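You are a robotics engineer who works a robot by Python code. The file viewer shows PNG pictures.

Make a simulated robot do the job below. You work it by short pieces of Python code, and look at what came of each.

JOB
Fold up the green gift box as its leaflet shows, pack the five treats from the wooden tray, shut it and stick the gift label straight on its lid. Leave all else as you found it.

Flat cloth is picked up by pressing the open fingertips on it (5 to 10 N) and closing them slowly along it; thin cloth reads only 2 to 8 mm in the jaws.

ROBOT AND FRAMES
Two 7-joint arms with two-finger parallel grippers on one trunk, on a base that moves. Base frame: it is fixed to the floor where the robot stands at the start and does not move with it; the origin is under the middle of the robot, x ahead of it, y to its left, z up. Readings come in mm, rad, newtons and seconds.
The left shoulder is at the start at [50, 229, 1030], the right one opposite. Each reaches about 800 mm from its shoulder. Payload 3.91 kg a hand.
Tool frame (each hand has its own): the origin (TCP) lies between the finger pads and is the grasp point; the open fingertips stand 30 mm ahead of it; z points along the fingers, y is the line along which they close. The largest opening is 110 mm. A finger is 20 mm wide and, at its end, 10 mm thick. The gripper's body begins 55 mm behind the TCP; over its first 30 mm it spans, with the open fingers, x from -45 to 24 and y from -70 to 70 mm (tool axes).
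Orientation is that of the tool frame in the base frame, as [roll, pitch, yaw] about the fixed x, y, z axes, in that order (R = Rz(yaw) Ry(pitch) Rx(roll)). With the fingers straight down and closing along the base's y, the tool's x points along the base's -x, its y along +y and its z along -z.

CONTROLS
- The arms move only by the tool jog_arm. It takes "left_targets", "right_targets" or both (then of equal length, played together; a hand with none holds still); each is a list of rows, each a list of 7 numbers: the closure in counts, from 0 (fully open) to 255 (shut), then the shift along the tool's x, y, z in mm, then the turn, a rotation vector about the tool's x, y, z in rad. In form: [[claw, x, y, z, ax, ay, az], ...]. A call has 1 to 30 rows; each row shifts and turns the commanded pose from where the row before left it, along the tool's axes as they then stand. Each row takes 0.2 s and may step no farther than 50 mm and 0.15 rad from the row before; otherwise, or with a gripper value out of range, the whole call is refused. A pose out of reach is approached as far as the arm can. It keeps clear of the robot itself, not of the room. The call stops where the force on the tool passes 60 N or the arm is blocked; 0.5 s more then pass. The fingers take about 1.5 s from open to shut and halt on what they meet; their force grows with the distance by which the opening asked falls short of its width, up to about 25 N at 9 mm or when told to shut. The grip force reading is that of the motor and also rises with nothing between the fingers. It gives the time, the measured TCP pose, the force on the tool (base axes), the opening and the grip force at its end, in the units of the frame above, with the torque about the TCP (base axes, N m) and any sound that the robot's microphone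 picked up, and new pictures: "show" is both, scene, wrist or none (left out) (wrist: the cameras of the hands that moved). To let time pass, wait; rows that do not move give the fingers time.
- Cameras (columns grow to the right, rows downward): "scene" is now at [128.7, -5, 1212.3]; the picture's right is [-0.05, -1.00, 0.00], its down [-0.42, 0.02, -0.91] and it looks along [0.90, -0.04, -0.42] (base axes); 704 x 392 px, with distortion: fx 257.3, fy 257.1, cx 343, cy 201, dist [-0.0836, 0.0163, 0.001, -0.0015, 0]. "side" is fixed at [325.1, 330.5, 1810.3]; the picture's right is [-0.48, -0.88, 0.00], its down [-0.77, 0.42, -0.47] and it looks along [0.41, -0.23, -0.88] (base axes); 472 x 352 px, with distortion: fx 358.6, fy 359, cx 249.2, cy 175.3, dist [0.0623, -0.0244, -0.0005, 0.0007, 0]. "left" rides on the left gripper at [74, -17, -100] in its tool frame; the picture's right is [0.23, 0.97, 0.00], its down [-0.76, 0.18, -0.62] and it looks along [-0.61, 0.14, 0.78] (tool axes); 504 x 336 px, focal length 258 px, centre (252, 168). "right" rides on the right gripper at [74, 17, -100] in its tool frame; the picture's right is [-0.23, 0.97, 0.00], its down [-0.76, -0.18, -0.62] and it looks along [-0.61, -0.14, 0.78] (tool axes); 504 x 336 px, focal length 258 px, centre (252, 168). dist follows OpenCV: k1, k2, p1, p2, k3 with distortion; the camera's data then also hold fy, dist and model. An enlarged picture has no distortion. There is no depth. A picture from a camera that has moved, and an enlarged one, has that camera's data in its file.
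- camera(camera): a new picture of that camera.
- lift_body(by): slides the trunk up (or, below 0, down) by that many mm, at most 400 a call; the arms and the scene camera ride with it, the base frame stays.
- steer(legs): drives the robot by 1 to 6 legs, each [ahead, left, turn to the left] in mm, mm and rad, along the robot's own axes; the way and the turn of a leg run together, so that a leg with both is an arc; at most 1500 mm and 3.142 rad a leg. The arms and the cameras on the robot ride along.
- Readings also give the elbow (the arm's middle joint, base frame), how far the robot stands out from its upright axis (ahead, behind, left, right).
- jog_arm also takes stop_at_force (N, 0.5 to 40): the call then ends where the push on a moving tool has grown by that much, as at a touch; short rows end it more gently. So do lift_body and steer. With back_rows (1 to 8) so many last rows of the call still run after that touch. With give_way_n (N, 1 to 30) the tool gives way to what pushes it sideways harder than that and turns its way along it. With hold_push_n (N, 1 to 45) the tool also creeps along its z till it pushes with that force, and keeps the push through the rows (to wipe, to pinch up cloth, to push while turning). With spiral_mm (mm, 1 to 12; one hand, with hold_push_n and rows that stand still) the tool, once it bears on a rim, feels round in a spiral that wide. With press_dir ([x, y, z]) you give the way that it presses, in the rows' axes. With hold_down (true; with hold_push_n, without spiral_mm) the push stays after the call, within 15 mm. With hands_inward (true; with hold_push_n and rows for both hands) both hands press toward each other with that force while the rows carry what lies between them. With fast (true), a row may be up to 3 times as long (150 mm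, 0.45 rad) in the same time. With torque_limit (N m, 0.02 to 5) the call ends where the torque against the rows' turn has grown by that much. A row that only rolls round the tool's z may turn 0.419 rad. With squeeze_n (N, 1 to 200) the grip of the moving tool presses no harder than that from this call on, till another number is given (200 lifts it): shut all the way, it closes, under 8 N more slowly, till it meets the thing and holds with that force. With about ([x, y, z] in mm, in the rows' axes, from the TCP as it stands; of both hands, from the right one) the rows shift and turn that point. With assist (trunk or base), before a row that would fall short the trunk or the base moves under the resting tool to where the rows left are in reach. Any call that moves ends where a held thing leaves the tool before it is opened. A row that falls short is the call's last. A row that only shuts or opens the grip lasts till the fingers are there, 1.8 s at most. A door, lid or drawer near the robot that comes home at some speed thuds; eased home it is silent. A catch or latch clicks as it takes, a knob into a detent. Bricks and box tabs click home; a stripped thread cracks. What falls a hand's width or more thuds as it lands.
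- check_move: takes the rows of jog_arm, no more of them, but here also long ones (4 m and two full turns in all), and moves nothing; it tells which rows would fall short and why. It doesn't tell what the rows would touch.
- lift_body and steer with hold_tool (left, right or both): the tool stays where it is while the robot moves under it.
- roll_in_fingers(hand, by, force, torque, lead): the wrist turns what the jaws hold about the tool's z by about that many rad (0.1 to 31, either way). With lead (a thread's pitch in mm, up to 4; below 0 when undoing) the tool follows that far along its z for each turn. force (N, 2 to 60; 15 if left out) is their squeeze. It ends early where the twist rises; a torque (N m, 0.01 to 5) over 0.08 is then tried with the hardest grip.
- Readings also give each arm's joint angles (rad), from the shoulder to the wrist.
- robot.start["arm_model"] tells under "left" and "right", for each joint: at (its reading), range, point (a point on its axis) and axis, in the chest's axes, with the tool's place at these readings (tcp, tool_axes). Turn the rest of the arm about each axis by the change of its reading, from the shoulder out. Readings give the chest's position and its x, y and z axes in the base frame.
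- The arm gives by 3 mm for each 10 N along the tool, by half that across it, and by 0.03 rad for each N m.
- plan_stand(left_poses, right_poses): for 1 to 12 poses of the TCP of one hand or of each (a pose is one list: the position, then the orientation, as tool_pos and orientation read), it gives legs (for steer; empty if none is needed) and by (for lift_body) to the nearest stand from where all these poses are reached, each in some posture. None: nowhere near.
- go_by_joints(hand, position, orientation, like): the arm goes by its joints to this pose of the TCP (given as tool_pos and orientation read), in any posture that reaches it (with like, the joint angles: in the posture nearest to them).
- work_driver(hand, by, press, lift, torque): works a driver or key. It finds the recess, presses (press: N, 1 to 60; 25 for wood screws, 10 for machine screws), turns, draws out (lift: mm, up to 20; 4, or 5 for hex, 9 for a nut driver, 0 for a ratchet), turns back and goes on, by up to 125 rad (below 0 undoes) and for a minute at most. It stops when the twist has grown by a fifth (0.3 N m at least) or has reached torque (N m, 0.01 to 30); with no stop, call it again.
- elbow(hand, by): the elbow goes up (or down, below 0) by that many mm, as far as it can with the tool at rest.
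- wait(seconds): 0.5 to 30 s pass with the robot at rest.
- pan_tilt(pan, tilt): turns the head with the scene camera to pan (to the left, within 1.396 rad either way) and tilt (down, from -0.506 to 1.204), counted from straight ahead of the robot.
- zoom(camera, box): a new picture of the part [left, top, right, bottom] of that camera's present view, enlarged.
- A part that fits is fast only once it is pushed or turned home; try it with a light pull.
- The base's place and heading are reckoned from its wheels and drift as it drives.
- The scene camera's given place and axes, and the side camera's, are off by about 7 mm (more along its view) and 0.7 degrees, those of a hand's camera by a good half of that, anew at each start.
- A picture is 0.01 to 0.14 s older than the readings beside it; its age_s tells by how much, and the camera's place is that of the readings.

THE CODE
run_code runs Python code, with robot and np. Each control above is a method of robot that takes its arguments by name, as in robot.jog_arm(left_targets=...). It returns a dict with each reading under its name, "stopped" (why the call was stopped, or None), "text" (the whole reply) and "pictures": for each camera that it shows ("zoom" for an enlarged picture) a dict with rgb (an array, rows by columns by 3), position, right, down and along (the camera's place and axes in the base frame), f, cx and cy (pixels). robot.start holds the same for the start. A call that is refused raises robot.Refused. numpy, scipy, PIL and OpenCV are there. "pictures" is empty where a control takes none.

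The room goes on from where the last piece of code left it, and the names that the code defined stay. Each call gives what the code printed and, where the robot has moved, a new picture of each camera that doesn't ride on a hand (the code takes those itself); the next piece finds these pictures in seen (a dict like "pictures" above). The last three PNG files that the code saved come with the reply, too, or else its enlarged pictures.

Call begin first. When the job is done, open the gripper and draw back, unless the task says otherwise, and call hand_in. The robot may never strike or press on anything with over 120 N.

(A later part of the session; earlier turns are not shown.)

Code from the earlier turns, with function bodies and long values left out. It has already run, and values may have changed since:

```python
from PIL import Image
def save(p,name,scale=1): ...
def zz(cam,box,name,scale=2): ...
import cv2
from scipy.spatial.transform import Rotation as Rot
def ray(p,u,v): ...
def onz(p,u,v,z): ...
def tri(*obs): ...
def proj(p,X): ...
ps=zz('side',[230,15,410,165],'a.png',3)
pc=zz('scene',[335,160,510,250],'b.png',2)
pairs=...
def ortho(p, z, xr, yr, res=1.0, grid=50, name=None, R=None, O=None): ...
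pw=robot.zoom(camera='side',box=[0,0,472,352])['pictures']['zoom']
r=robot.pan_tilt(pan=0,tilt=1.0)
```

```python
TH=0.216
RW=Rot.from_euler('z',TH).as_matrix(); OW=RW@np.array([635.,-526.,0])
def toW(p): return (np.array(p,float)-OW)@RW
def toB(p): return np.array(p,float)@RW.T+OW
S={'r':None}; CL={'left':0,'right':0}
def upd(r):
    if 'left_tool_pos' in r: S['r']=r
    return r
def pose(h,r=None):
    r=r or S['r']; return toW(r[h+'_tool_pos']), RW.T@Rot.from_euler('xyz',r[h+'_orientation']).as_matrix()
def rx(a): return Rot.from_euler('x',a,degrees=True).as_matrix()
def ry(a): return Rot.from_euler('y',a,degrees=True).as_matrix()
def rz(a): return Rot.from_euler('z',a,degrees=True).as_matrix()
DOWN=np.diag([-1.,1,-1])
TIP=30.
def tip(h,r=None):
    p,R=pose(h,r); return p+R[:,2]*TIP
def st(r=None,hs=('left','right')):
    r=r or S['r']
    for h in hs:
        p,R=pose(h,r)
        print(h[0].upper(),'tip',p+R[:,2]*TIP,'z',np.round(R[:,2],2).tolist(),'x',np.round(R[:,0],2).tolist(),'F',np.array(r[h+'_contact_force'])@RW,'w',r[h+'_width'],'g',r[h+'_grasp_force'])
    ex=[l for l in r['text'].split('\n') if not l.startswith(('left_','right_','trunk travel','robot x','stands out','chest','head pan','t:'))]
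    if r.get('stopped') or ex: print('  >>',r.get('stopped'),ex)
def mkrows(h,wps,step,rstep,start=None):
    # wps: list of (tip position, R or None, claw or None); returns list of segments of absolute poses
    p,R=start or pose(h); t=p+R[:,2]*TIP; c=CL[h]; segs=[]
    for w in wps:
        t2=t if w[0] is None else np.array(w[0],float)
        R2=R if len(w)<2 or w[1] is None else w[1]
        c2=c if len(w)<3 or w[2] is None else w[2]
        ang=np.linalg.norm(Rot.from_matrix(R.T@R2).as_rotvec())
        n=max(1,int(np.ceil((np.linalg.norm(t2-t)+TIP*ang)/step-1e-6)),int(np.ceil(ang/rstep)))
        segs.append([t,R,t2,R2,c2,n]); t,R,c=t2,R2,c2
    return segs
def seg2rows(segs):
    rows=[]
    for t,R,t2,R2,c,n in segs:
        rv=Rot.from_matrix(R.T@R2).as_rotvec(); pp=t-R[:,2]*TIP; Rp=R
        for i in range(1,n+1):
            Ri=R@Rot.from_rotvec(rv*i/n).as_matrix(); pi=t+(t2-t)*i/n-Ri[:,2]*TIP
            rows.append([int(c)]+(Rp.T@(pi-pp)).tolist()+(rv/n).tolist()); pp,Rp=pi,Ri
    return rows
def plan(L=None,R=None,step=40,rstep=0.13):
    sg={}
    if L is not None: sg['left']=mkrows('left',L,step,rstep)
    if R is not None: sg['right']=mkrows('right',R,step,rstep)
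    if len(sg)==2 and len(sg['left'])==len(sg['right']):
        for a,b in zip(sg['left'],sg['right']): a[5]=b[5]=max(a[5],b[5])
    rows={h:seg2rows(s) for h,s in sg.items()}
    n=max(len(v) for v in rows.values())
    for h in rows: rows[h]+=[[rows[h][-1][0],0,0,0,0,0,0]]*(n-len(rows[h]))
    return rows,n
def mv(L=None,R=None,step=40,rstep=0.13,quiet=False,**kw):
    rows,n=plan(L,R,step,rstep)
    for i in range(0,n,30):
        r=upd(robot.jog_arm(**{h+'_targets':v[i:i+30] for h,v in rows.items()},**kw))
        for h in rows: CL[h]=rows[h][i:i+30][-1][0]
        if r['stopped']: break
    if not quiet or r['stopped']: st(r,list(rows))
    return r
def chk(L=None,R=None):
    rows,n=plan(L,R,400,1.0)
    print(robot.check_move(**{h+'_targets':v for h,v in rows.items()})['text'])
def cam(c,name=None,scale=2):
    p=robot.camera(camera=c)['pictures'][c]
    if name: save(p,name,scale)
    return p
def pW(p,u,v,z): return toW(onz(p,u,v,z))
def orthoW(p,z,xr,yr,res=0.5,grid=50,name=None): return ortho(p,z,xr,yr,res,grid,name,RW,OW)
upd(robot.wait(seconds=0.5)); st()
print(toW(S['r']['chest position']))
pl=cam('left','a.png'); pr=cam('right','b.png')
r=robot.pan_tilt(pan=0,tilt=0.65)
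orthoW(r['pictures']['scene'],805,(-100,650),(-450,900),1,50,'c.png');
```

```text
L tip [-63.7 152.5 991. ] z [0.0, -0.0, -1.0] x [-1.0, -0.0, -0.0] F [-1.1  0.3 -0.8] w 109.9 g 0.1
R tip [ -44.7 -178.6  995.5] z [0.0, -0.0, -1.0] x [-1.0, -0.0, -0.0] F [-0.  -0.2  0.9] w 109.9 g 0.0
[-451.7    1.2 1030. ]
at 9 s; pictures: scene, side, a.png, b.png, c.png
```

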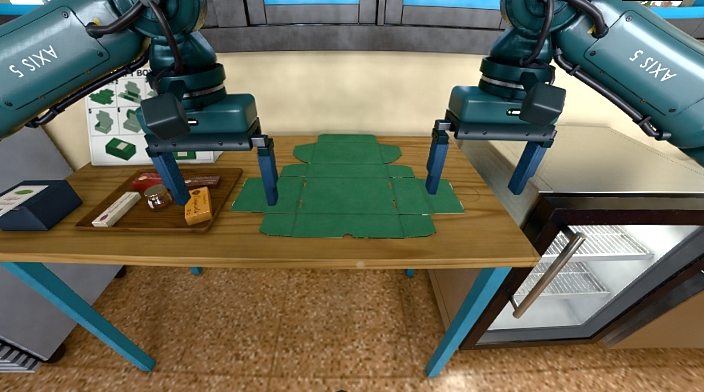

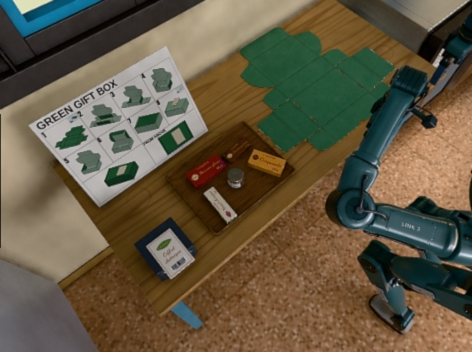

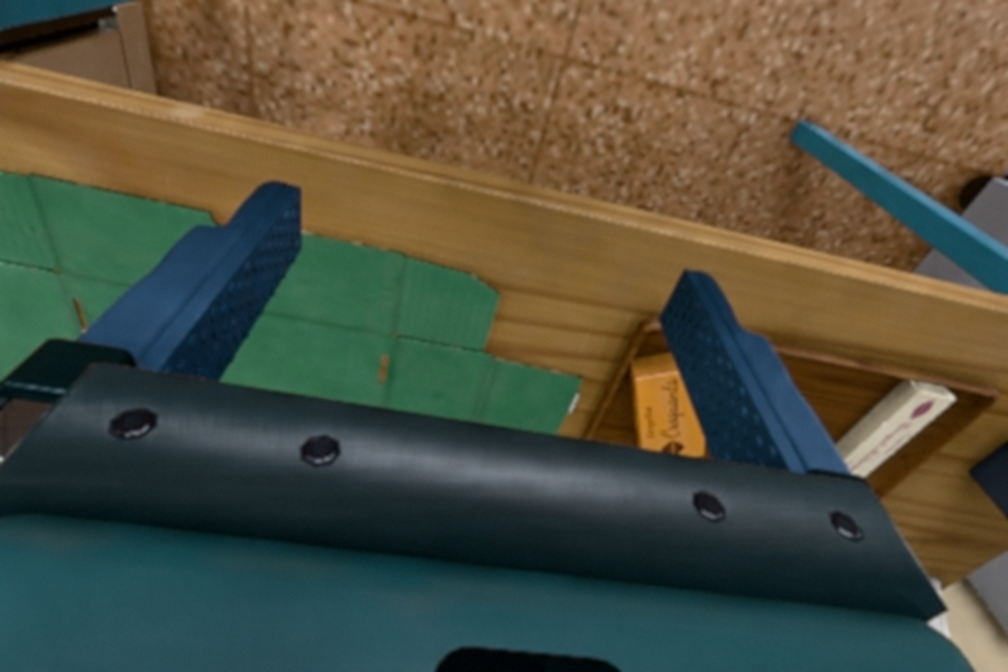

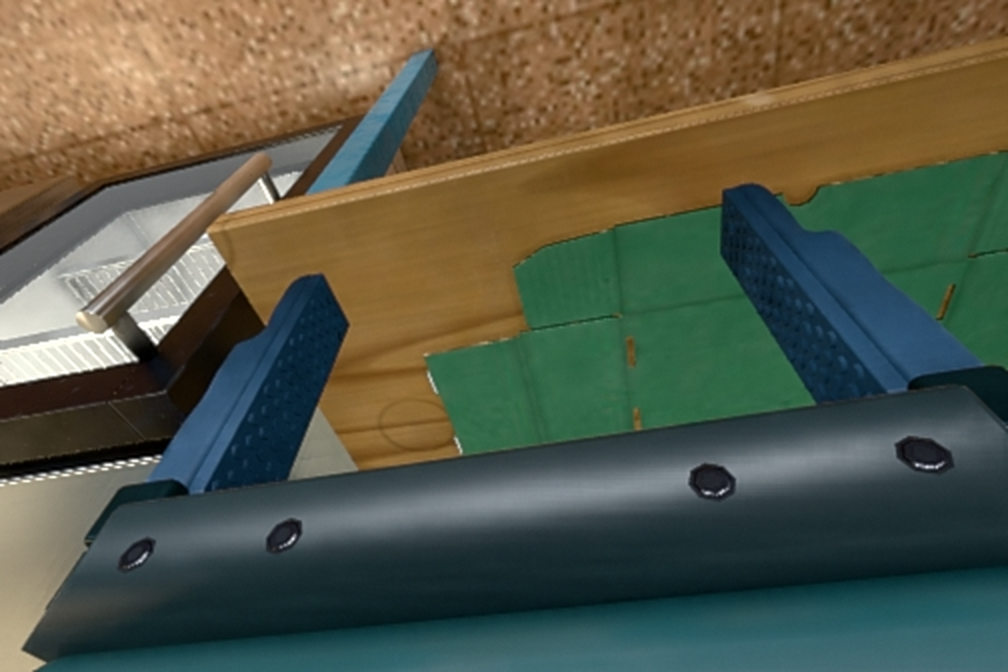

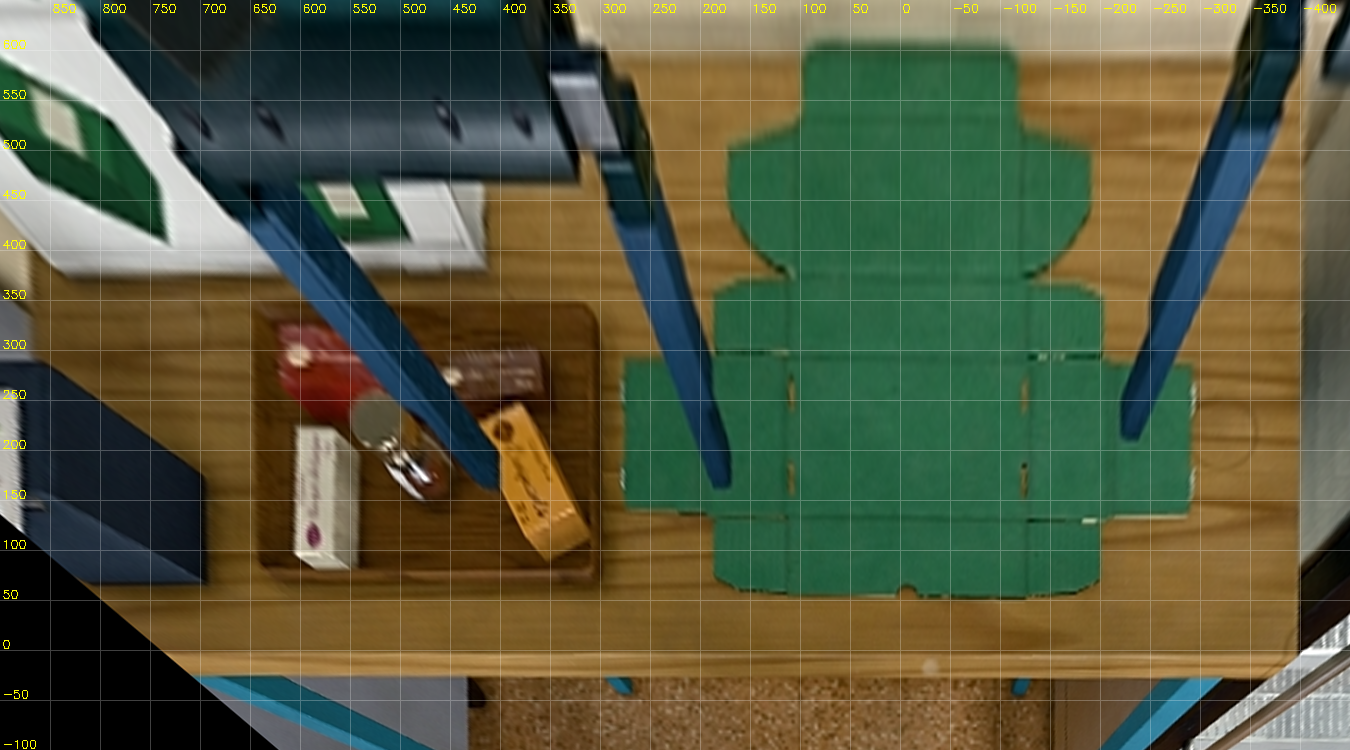

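```python
zz('scene',[415,105,565,205],'a.png',2)
mv(L=[([90,60,900],DOWN,255)],R=[([25,-150,900],DOWN,255)])
robot.wait(seconds=1)
mv(R=[([25,-150,830],)])
r=mv(R=[([25,-150,790],)],step=3,stop_at_force=3)
r=upd(robot.wait(seconds=0.5)); st()
mv(R=[([25,-150,860],)])
```

```text
L tip [ 89.3  59.4 899.2] z [0.0, -0.0, -1.0] x [-1.0, 0.0, -0.0] F [-0.9  0.2  0.6] w 0.2 g 19.8
R tip [  24.1 -148.5  901.6] z [-0.01, 0.0, -1.0] x [-1.0, -0.0, 0.01] F [-0.5  0.3 -0.3] w 0.0 g 19.9
  >> None ["left joints allow a turn about the tool's z of: [0.698, -5.236]", "right joints allow a turn about the tool's z of: [5.411, -0.873]"]
R tip [  24.3 -150.2  828.8] z [-0.01, -0.0, -1.0] x [-1.0, -0.0, 0.01] F [ 0.7 -0.2 -0.3] w 0.0 g 19.9
  >> None ["right joints allow a turn about the tool's z of: [5.061, -0.873]"]
R tip [  25.7 -151.3  800.2] z [-0.01, -0.0, -1.0] x [-1.0, -0.0, 0.01] F [-0.2  0.2  0.2] w 0.0 g 19.2
  >> stopped in row 12 (right hand): the force on the tool changed by as much as was asked; the commanded pose now lies on the row's line, as far along as the tool got ["right joints allow a turn about the tool's z of: [5.061, -0.873]", "stopped in row 12 (right hand): the force on the tool changed by as much as was asked; the commanded pose now lies on the row's line, as far along as the tool got"]
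L tip [ 90.7  60.2 900. ] z [0.0, -0.0, -1.0] x [-1.0, 0.0, -0.0] F [-0.3  0.7 -0.1] w 0.2 g 19.4
R tip [  25.7 -151.2  800.2] z [-0.01, 0.0, -1.0] x [-1.0, -0.0, 0.01] F [ 0.1 -0.2  0.1] w 0.0 g 19.9
R tip [  24.6 -148.9  859.1] z [-0.0, 0.0, -1.0] x [-1.0, -0.0, 0.0] F [ 0.8 -0.3 -0.3] w 0.0 g 19.8
  >> None ["right joints allow a turn about the tool's z of: [5.061, -0.873]"]
at 17 s; pictures: scene, side, a.png
```

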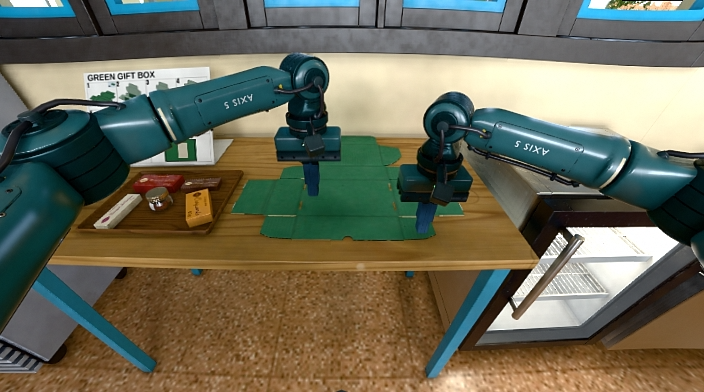

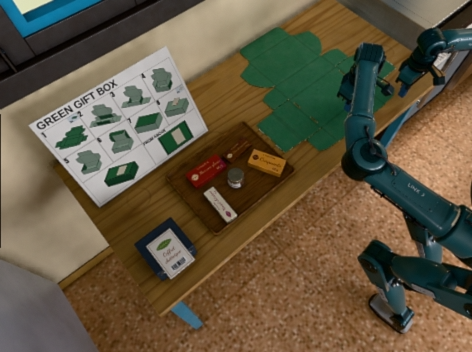

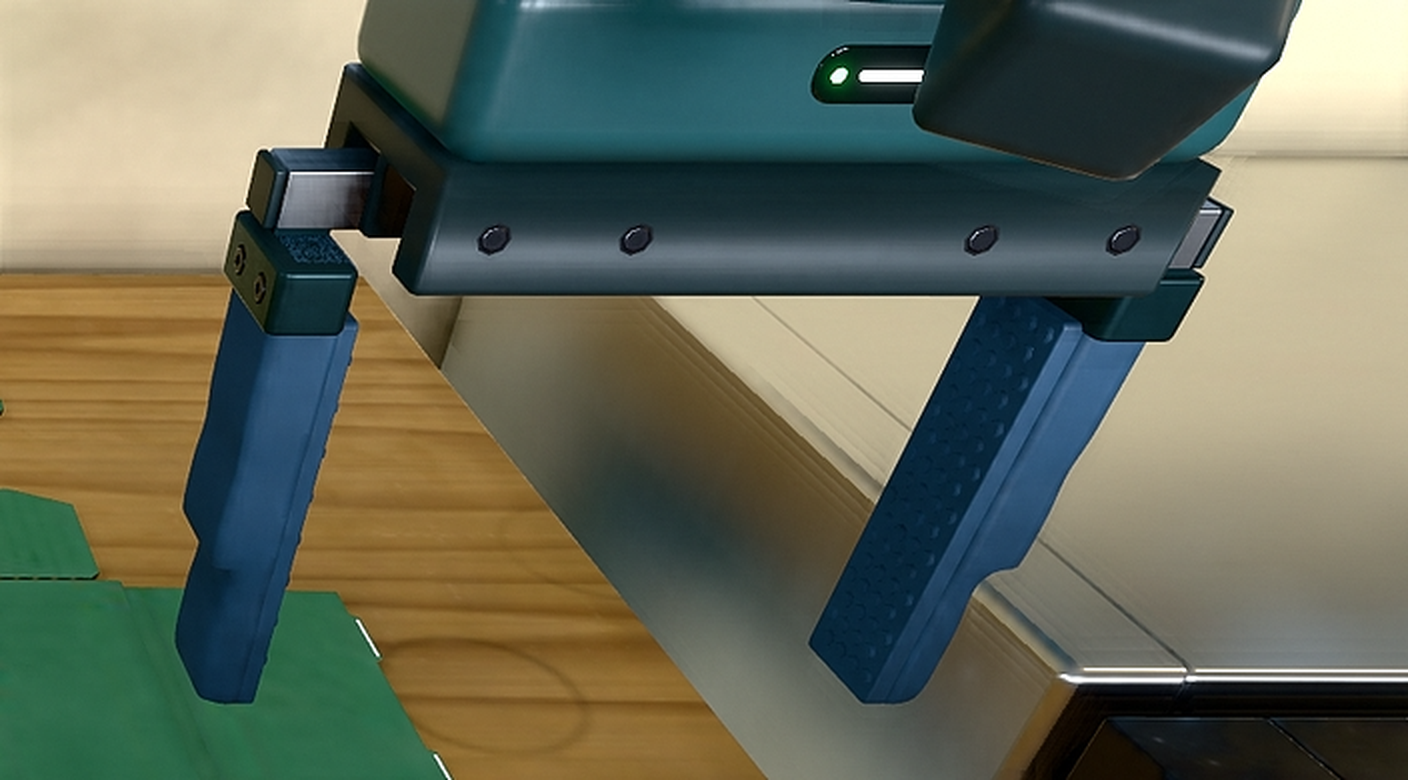

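```python
_st=st
def st(r=None,hs=('left','right')):
    r=r or S['r']
    for h in hs:
        p,R=pose(h,r)
        print(h[0].upper(),'tip',p+R[:,2]*TIP,'z',np.round(R[:,2],2).tolist(),'x',np.round(R[:,0],2).tolist(),'F',np.array(r[h+'_contact_force'])@RW,'w',r[h+'_width'])
    ex=[l[:110] for l in r['text'].split('\n') if not l.startswith(('left_','right_','trunk travel','robot x','stands out','chest','head pan','t:','left joints allow','right joints allow'))]
    if ex: print('  >>',ex)
def W(s=0.5,hs=('left','right')):
    r=upd(robot.wait(seconds=s)); st(r,hs); return r
mv(L=[([215,80,825],DOWN)],R=[([215,-92,870],DOWN)])
mv(R=[([215,-92,825],DOWN)])
mv(L=[([215,80,795],DOWN)],step=3,stop_at_force=3)
mv(R=[([215,-92,795],DOWN)],step=3,stop_at_force=3)
W()
```

```text
L tip [189.1  75.8 839.5] z [0.0, -0.0, -1.0] x [-1.0, 0.0, -0.0] F [-0.2 -0.3 -0.4] w 0.2
R tip [ 193.5 -100.2  870.7] z [-0.0, 0.0, -1.0] x [-1.0, -0.0, 0.0] F [-0.4 -0.6  0.4] w 0.0
  >> ['left hand out of reach, approached as far as the arm can: row 5 (row 5: the arm is stretched; short by 29.0 mm', 'right hand out of reach, approached as far as the arm can: row 5 (row 5: the arm is stretched; short by 24.0 m']
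R tip [194.8 -98.4 862.5] z [-0.0, 0.0, -1.0] x [-1.0, 0.0, 0.0] F [-0.2 -0.2 -0.7] w 0.0
  >> ['right hand out of reach, approached as far as the arm can: row 1 (row 1: the arm is stretched; short by 18.0 m']
L tip [188.1  77.1 835.9] z [0.0, -0.0, -1.0] x [-1.0, 0.0, -0.0] F [ 0.5 -1.2 -0.6] w 0.2
  >> ['left hand out of reach, approached as far as the arm can: row 2 (row 2: the arm is stretched; short by 4.0 mm ']
R tip [194.2 -98.7 854.4] z [-0.0, 0.0, -1.0] x [-1.0, -0.0, 0.0] F [-0.5 -0.5  0.1] w 0.0
  >> ['right hand out of reach, approached as far as the arm can: row 4 (row 4: the arm is stretched; short by 5.0 mm']
L tip [188.  77. 836.] z [0.0, -0.0, -1.0] x [-1.0, 0.0, -0.0] F [0.3 0.1 0.2] w 0.2
R tip [194.3 -99.  854.3] z [-0.0, 0.0, -1.0] x [-1.0, 0.0, 0.0] F [-0.5 -0.8  0.5] w 0.0
at 22 s; pictures: scene, side
```

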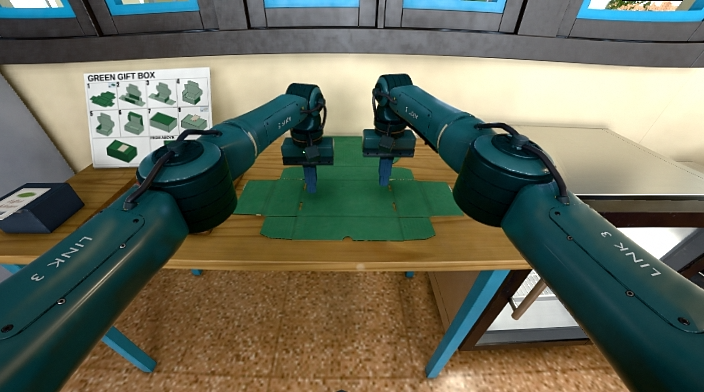

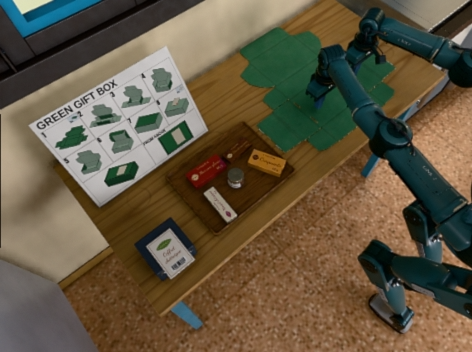

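```python
mv(L=[([80,85,880],DOWN)],R=[([80,-97,880],DOWN)])
r=upd(robot.steer(legs=[[120,0,0]])); st(); print(r['stopped'],toW(r['chest position']),r['robot x, y, heading'],r['stands out'])
r=robot.pan_tilt(pan=0,tilt=0.8)
```

```text
L tip [ 82.6  85.2 880.5] z [0.0, 0.01, -1.0] x [-1.0, -0.0, -0.0] F [ 0.2 -0.1 -0.4] w 0.2
R tip [ 79.3 -96.1 878.4] z [0.01, -0.0, -1.0] x [-1.0, -0.0, -0.01] F [-0.6 -1.1 -0.3] w 0.0
L tip [201.8  84.8 879.9] z [-0.0, 0.01, -1.0] x [-1.0, -0.0, 0.0] F [ 0.2 -0.  -0.1] w 0.2
R tip [199.1 -94.5 877.9] z [0.0, -0.0, -1.0] x [-1.0, 0.0, -0.0] F [ 0.   1.  -0.1] w 0.0
None [-332.1    2.6 1026.5] [405.4, -445.1, 0.219] [582.0, 295.0, 375.0, 394.0]
at 26 s; pictures: scene, side
```

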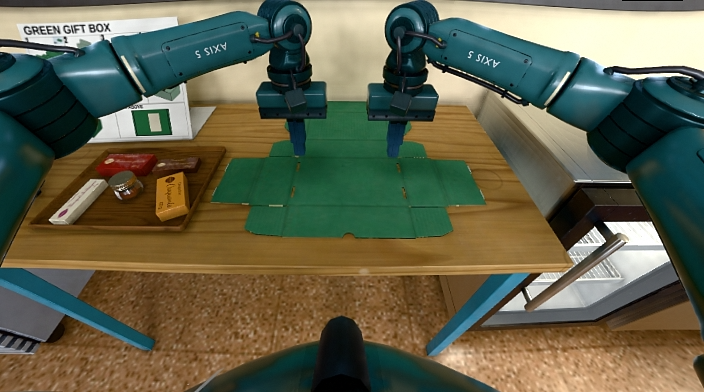

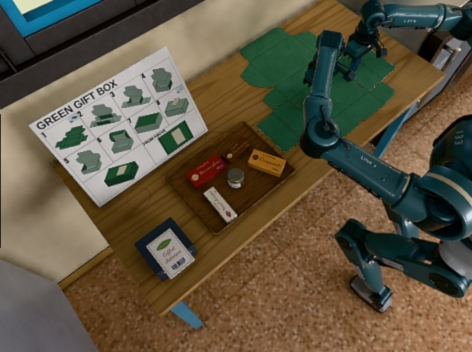

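```python
p0=robot.zoom(camera='scene',box=[190,85,510,255])['pictures']['zoom']
orthoW(p0,803,(20,620),(-320,310),0.5,50,'a.png')
pr=cam('right','b.png')
mv(L=[([200,80,818],DOWN)],R=[([200,-92,818],DOWN)])
mv(L=[([200,80,795],DOWN)],step=2,stop_at_force=3)
mv(R=[([200,-92,795],DOWN)],step=2,stop_at_force=3)
W()
```

```text
L tip [199.8  81.9 817.4] z [-0.0, -0.0, -1.0] x [-1.0, -0.0, 0.0] F [0.2 0.1 0. ] w 0.2
R tip [202.  -91.7 818.1] z [0.0, -0.0, -1.0] x [-1.0, 0.0, -0.0] F [ 0.2 -0.1 -0.1] w 0.0
L tip [200.1  79.5 803. ] z [0.0, -0.0, -1.0] x [-1.0, -0.0, -0.0] F [-0.8  1.6  0.7] w 0.2
  >> ['stopped in row 11 (left hand): the force on the tool changed by as much as was asked; the commanded pose now l']
R tip [197.8 -93.  803.3] z [0.0, -0.0, -1.0] x [-1.0, 0.0, -0.0] F [-0.3 -0.3  1.1] w 0.0
  >> ['stopped in row 11 (right hand): the force on the tool changed by as much as was asked; the commanded pose now ']
L tip [200.1  79.4 803. ] z [0.0, -0.0, -1.0] x [-1.0, -0.0, -0.0] F [ 0.5 -0.5 -0.5] w 0.2
R tip [197.9 -92.8 803.3] z [0.0, -0.0, -1.0] x [-1.0, 0.0, -0.0] F [-0.2 -0.7  0.4] w 0.0
at 33 s; pictures: scene, side, a.png, b.png
```

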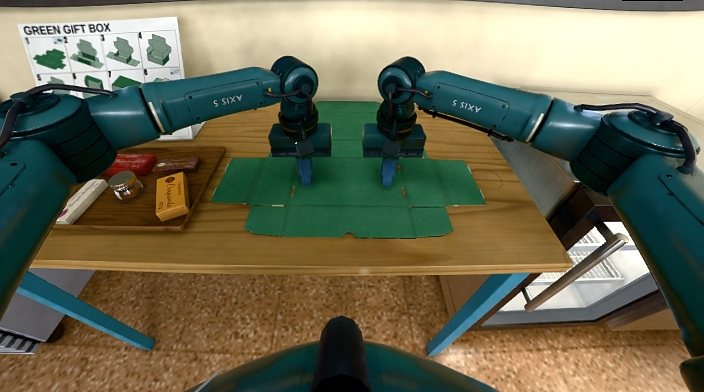

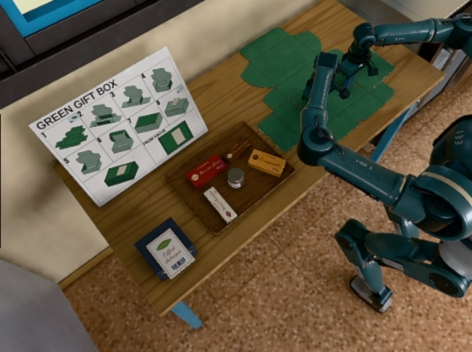

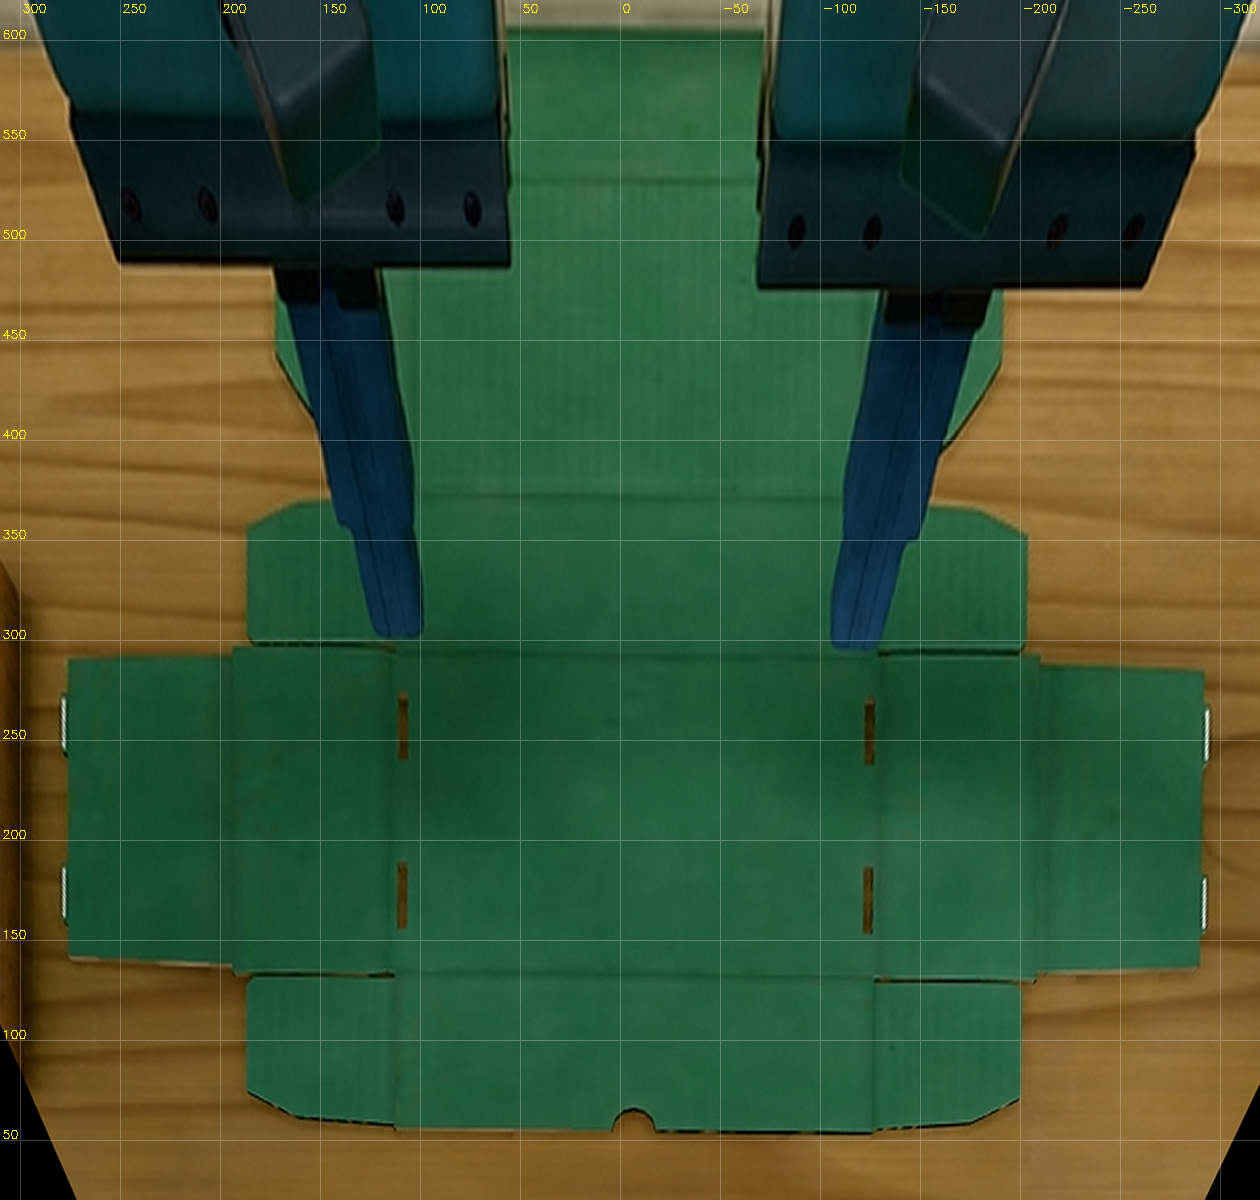

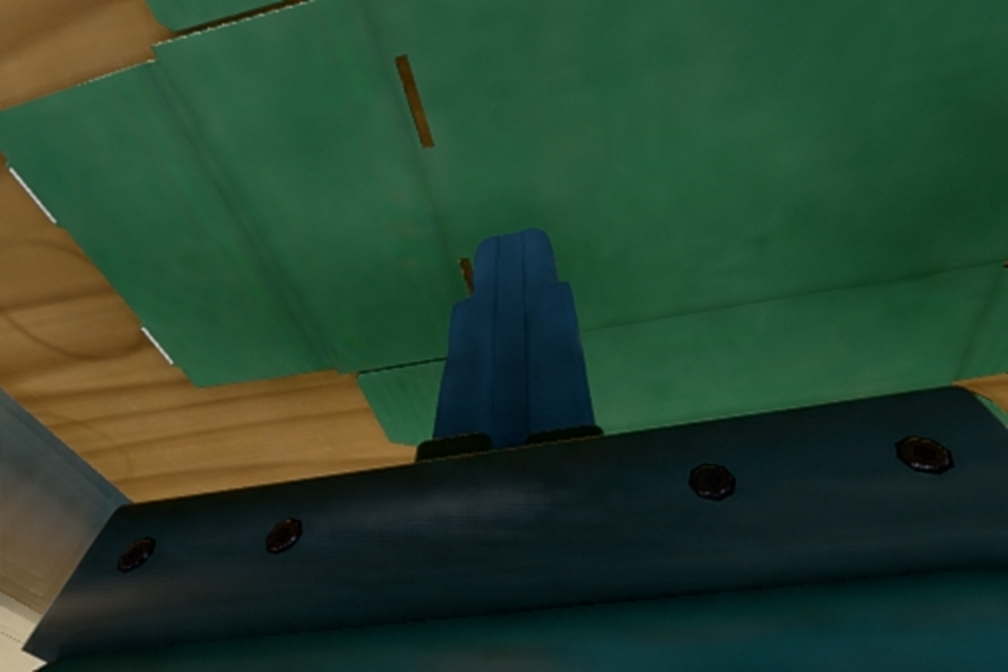

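```python
def rel(L=None,R=None,n=None,step=40,quiet=False,claw={},**kw):
    a={}
    n=n or max(1,int(np.ceil(max(np.linalg.norm(d) for d in (L,R) if d is not None)/step)))
    for h,d in (('left',L),('right',R)):
        if d is None: continue
        Rm=pose(h)[1]; CL[h]=claw.get(h,CL[h])
        a[h+'_targets']=[[CL[h]]+(Rm.T@np.array(d,float)/n).tolist()+[0,0,0]]*n
    r=upd(robot.jog_arm(**a,**kw))
    if not quiet or r['stopped']: st(r,[k.split('_')[0] for k in a])
    return r
rel([0,0,-2],[0,0,-2]); W()
rel([-40,-5,0],[-40,-5,0],n=6); W()
```

```text
L tip [200.2  79.4 803. ] z [0.01, -0.0, -1.0] x [-1.0, -0.0, -0.01] F [0.2 0.5 3.4] w 0.2
R tip [197.8 -92.8 803.3] z [0.0, -0.0, -1.0] x [-1.0, 0.0, -0.0] F [-0.4 -0.5  2.6] w 0.0
L tip [200.2  79.4 803. ] z [0.01, -0.0, -1.0] x [-1.0, -0.0, -0.01] F [ 0.3 -0.2  2.9] w 0.2
R tip [197.8 -92.7 803.3] z [0.0, -0.0, -1.0] x [-1.0, 0.0, -0.0] F [0.3 0.1 3.7] w 0.0
L tip [159.4  74.1 802.4] z [0.01, -0.0, -1.0] x [-1.0, 0.0, -0.01] F [ 3.6 -0.3  4.8] w 0.2
R tip [160.7 -96.4 803.4] z [0.0, -0.0, -1.0] x [-1.0, 0.0, -0.0] F [ 2.  -0.4  4.1] w 0.0
L tip [159.4  74.1 802.4] z [0.01, -0.0, -1.0] x [-1.0, -0.0, -0.01] F [ 3.  -0.2  5.7] w 0.2
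R tip [160.7 -96.4 803.4] z [0.0, -0.0, -1.0] x [-1.0, 0.0, -0.0] F [1.9 0.6 5.2] w 0.0
at 36 s; pictures: scene, side
```

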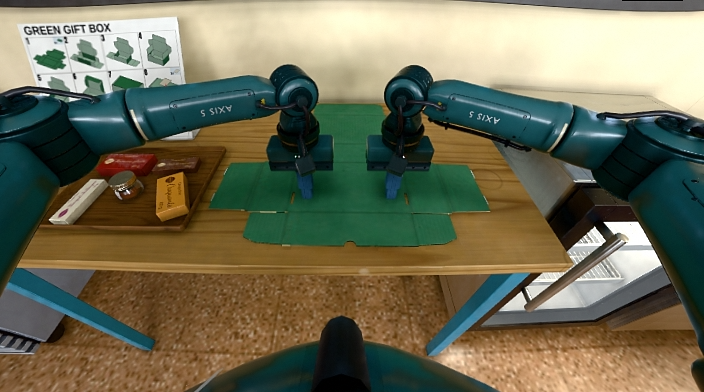

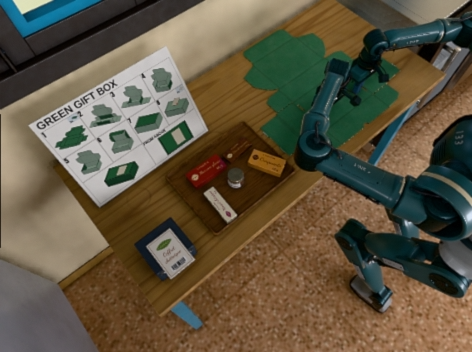

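```python
def top(name='a.png',z=803,box=[150,80,550,330],xr=(-100,520),yr=(-330,310),res=0.6):
    p=robot.zoom(camera='scene',box=box)['pictures']['zoom']
    orthoW(p,z,xr,yr,res,50,name); return p
top('a.png')
rel([-80,-3,0],[-80,-3,0],n=16); W()
top('b.png');
```

```text
L tip [ 79.3  70.4 803.1] z [0.01, -0.0, -1.0] x [-1.0, 0.0, -0.01] F [2.5 0.6 5.4] w 0.2
R tip [ 79.9 -99.3 803.9] z [0.0, -0.0, -1.0] x [-1.0, 0.0, -0.0] F [ 4.4 -0.8  8. ] w 0.0
L tip [ 79.3  70.4 803.1] z [0.01, -0.0, -1.0] x [-1.0, 0.0, -0.01] F [3.  0.6 6. ] w 0.2
R tip [ 79.8 -99.2 803.9] z [0.0, -0.0, -1.0] x [-1.0, 0.0, -0.0] F [ 4.5 -0.5  7.7] w 0.0
at 40 s; pictures: scene, side, a.png, b.png
```

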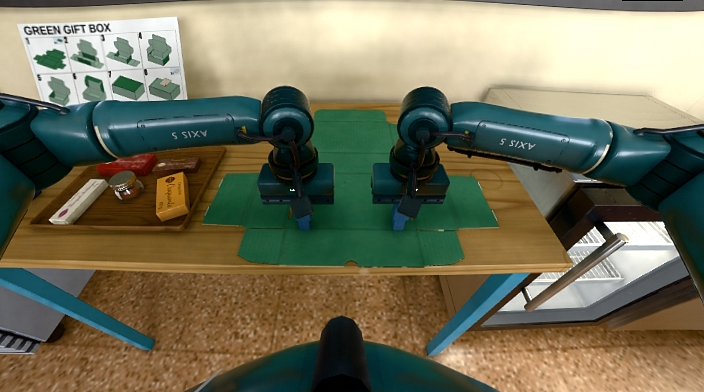

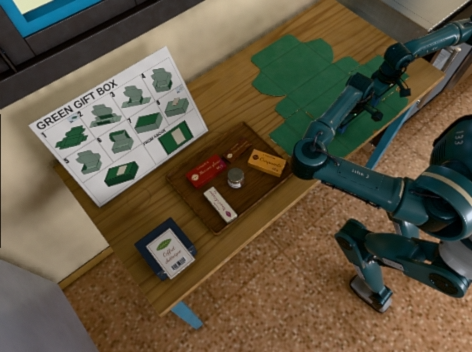

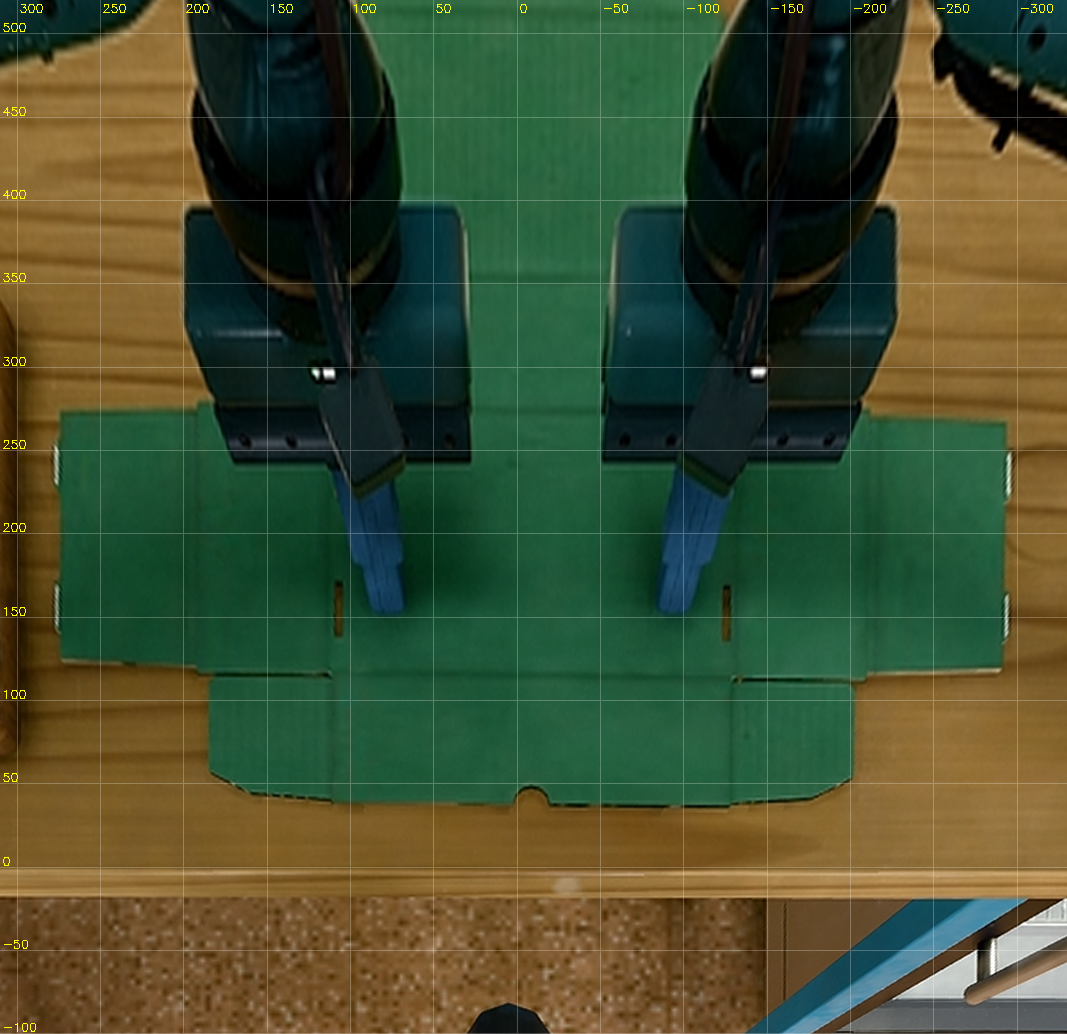

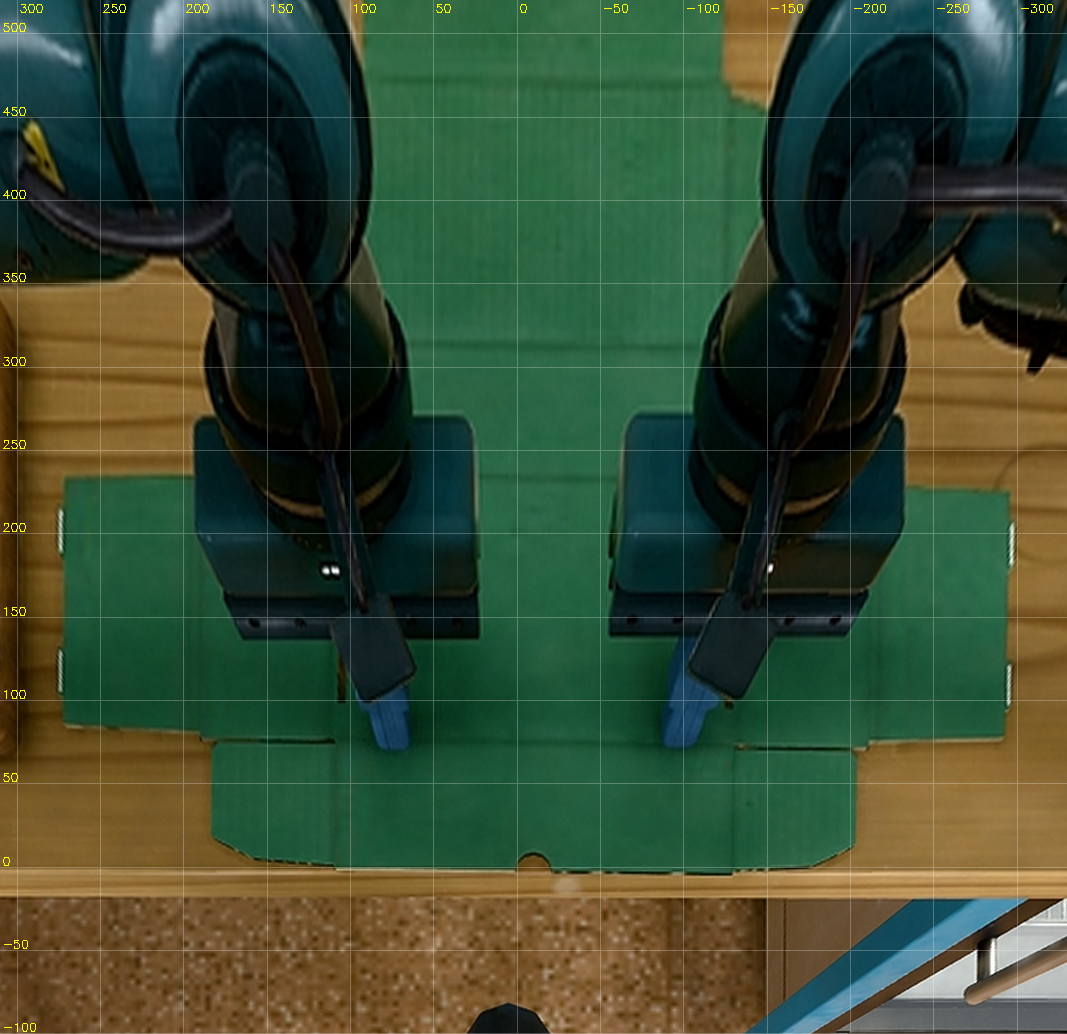

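```python
def touch(h,d=(0,0,-25),f=3,step=2,quiet=False):
    n=min(30,int(np.ceil(np.linalg.norm(d)/step)))
    return rel(**{h[0].upper():d},n=n,stop_at_force=f,quiet=quiet)
rel([0,0,40],[0,0,40],quiet=True)
mv(L=[([252,228,845],DOWN),([252,228,815],DOWN)],R=[([248,-248,845],DOWN),([248,-248,815],DOWN)])
touch('left');touch('right')
W()
```

```text
L tip [254.1 229.6 813.7] z [0.0, -0.0, -1.0] x [-1.0, 0.0, -0.0] F [-0.3 -1.1  0.5] w 0.2
R tip [ 249.  -247.6  816.2] z [0.0, -0.0, -1.0] x [-1.0, 0.0, -0.0] F [-0.5 -0.2  0.2] w 0.0
L tip [253.2 228.2 800.7] z [0.0, -0.0, -1.0] x [-1.0, -0.0, -0.0] F [ 0.1 -0.   0.5] w 0.2
  >> ['stopped in row 10 (left hand): the force on the tool changed by as much as was asked; the commanded pose now l']
R tip [ 249.3 -245.9  799.9] z [0.0, -0.0, -1.0] x [-1.0, 0.0, -0.0] F [-0.8 -1.   1.4] w 0.0
  >> ['stopped in row 11 (right hand): the force on the tool changed by as much as was asked; the commanded pose now ']
L tip [253.3 228.2 800.8] z [0.0, -0.0, -1.0] x [-1.0, -0.0, -0.0] F [-0.5 -0.6  0.5] w 0.2
R tip [ 249.2 -245.8  799.9] z [0.0, -0.0, -1.0] x [-1.0, 0.0, -0.0] F [ 0.2 -0.7  0.5] w 0.0
at 49 s; pictures: scene, side
```

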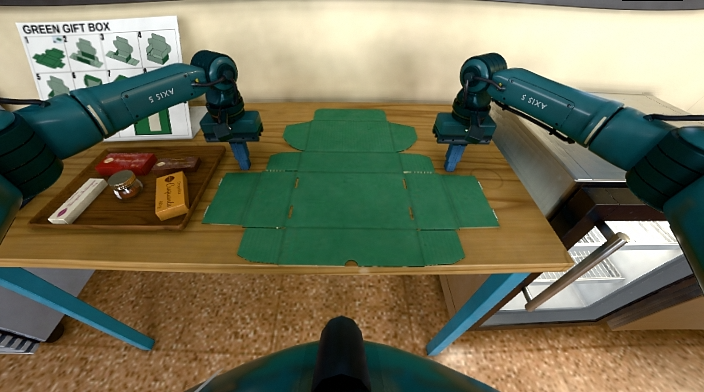

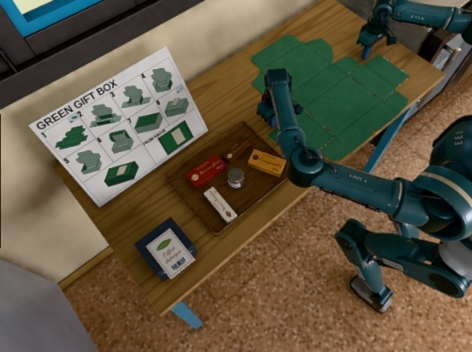

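```python
rel([-36,0,-0.3],[-36,0,-0.3],n=8)
rel([-37,0,0],[-37,0,0],n=8); W()
top('a.png');
```

```text
L tip [218.5 227.6 799.3] z [0.01, -0.0, -1.0] x [-1.0, -0.0, -0.01] F [ 1.5 -0.   0.3] w 0.2
R tip [ 212.6 -246.2  801.3] z [0.0, -0.0, -1.0] x [-1.0, 0.0, -0.0] F [ 1.4 -0.5 -0.4] w 0.0
L tip [180.6 227.7 801.2] z [0.0, -0.0, -1.0] x [-1.0, -0.0, -0.0] F [0.7 0.2 1. ] w 0.2
R tip [ 177.2 -247.2  800.7] z [0.0, -0.0, -1.0] x [-1.0, 0.0, -0.0] F [1.6 0.3 2.1] w 0.0
L tip [180.7 227.7 801.1] z [0.0, -0.0, -1.0] x [-1.0, -0.0, -0.0] F [-0.2 -0.3 -1.3] w 0.2
R tip [ 177.2 -247.2  800.7] z [0.0, -0.0, -1.0] x [-1.0, 0.0, -0.0] F [ 1.7 -0.8  1.5] w 0.0
at 53 s; pictures: scene, side, a.png
```

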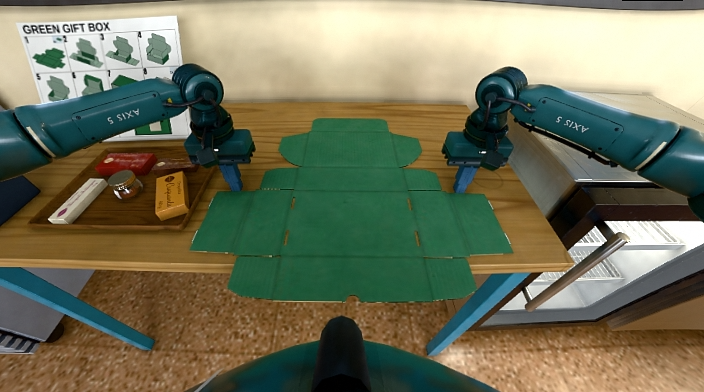

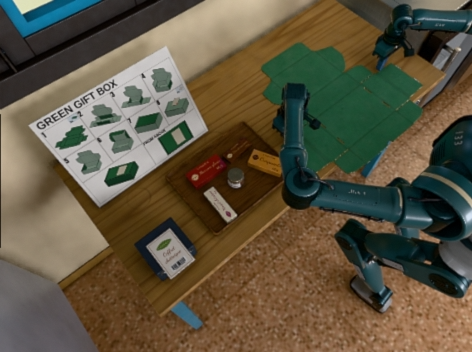

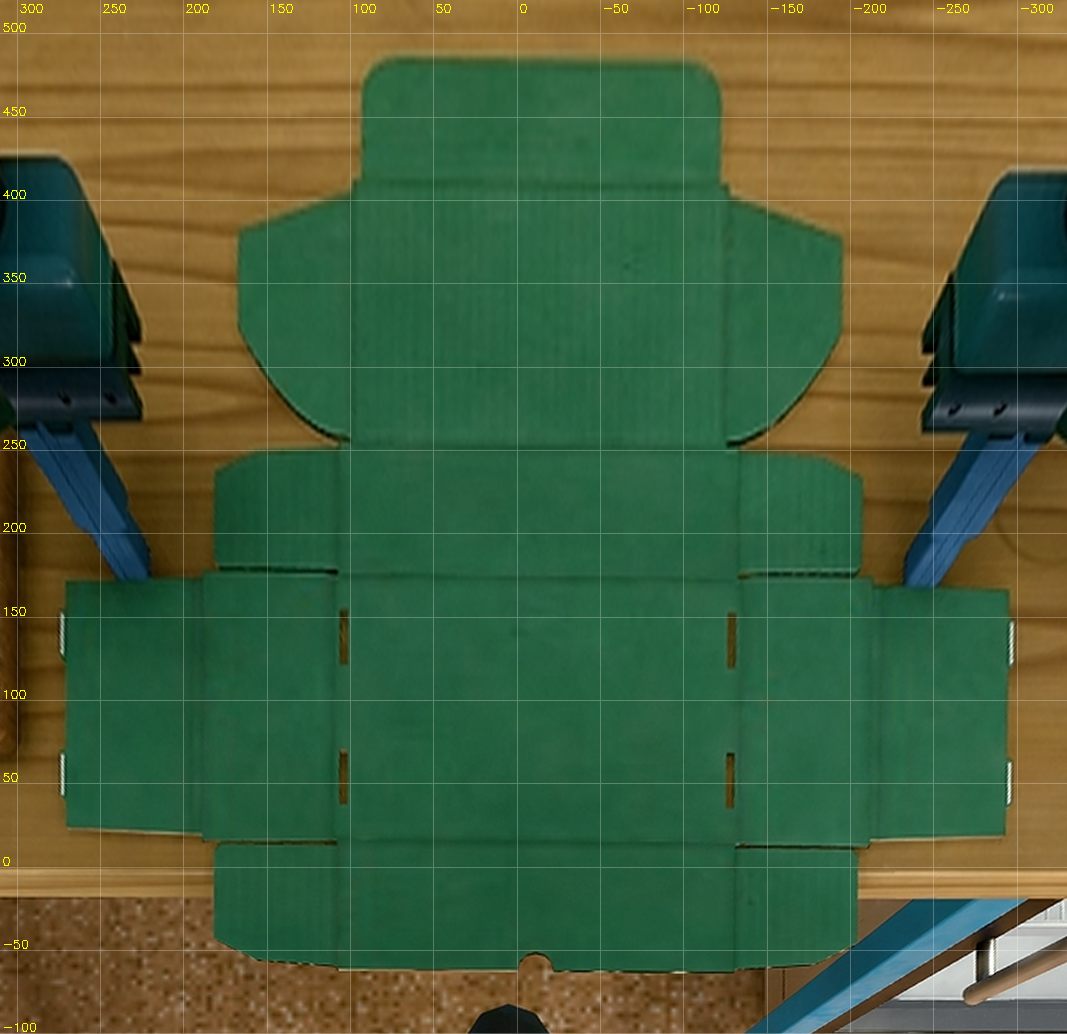

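```python
rel([5,0,0],[5,0,0],quiet=True)
mv(L=[([186,228,880],DOWN),([180,150,880],DOWN)],R=[([182,-247,880],DOWN),([120,-200,900],DOWN)])
r=upd(robot.steer(legs=[[-110,0,0]])); st(); print(toW(r['chest position']))
for t in (35,45):
  for yw in (0,25):
    print(t,yw); chk(R=[([-80,-90,860],rz(yw)@ry(-t)@DOWN),([-50,-80,775],rz(yw)@ry(-t)@DOWN)])
```

```text
L tip [179.7 151.2 878.9] z [0.0, -0.0, -1.0] x [-1.0, -0.0, -0.0] F [-0.1  0.3 -0.2] w 0.2
R tip [ 120.3 -200.4  900.7] z [0.0, -0.01, -1.0] x [-1.0, 0.0, -0.0] F [-0.2  0.4 -0.2] w 0.0
L tip [ 69.9 152.  878.8] z [0.0, -0.0, -1.0] x [-1.0, -0.0, -0.0] F [0.  0.1 0.5] w 0.2
R tip [   9.9 -200.4  899.8] z [0.0, -0.0, -1.0] x [-1.0, 0.0, -0.0] F [-1.  -1.6  0. ] w 0.0
[-442.1    2.5 1027.8]
35 0
every row is in reach
35 25
right hand would fall short: row 1 (row 1: joint 4 at its end (1 is at the shoulder); short by 12.0 mm and 0.052 rad; another posture of the arm reaches the last pose; with assist the robot looks for a place from which the rows are in reach)
45 0
right hand would fall short: row 1 (row 1: joint 4 at its end (1 is at the shoulder); short by 27.0 mm and 0.14 rad; another posture of the arm reaches the last pose; with assist the robot looks for a place from which the rows are in reach)
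45 25
right hand would fall short: row 1, 2 (row 1: joint 4 at its end (1 is at the shoulder); short by 36.0 mm and 0.209 rad; another posture of the arm reaches the last pose; with assist the robot looks for a place from which the rows are in reach)
at 57 s; pictures: scene, side
```

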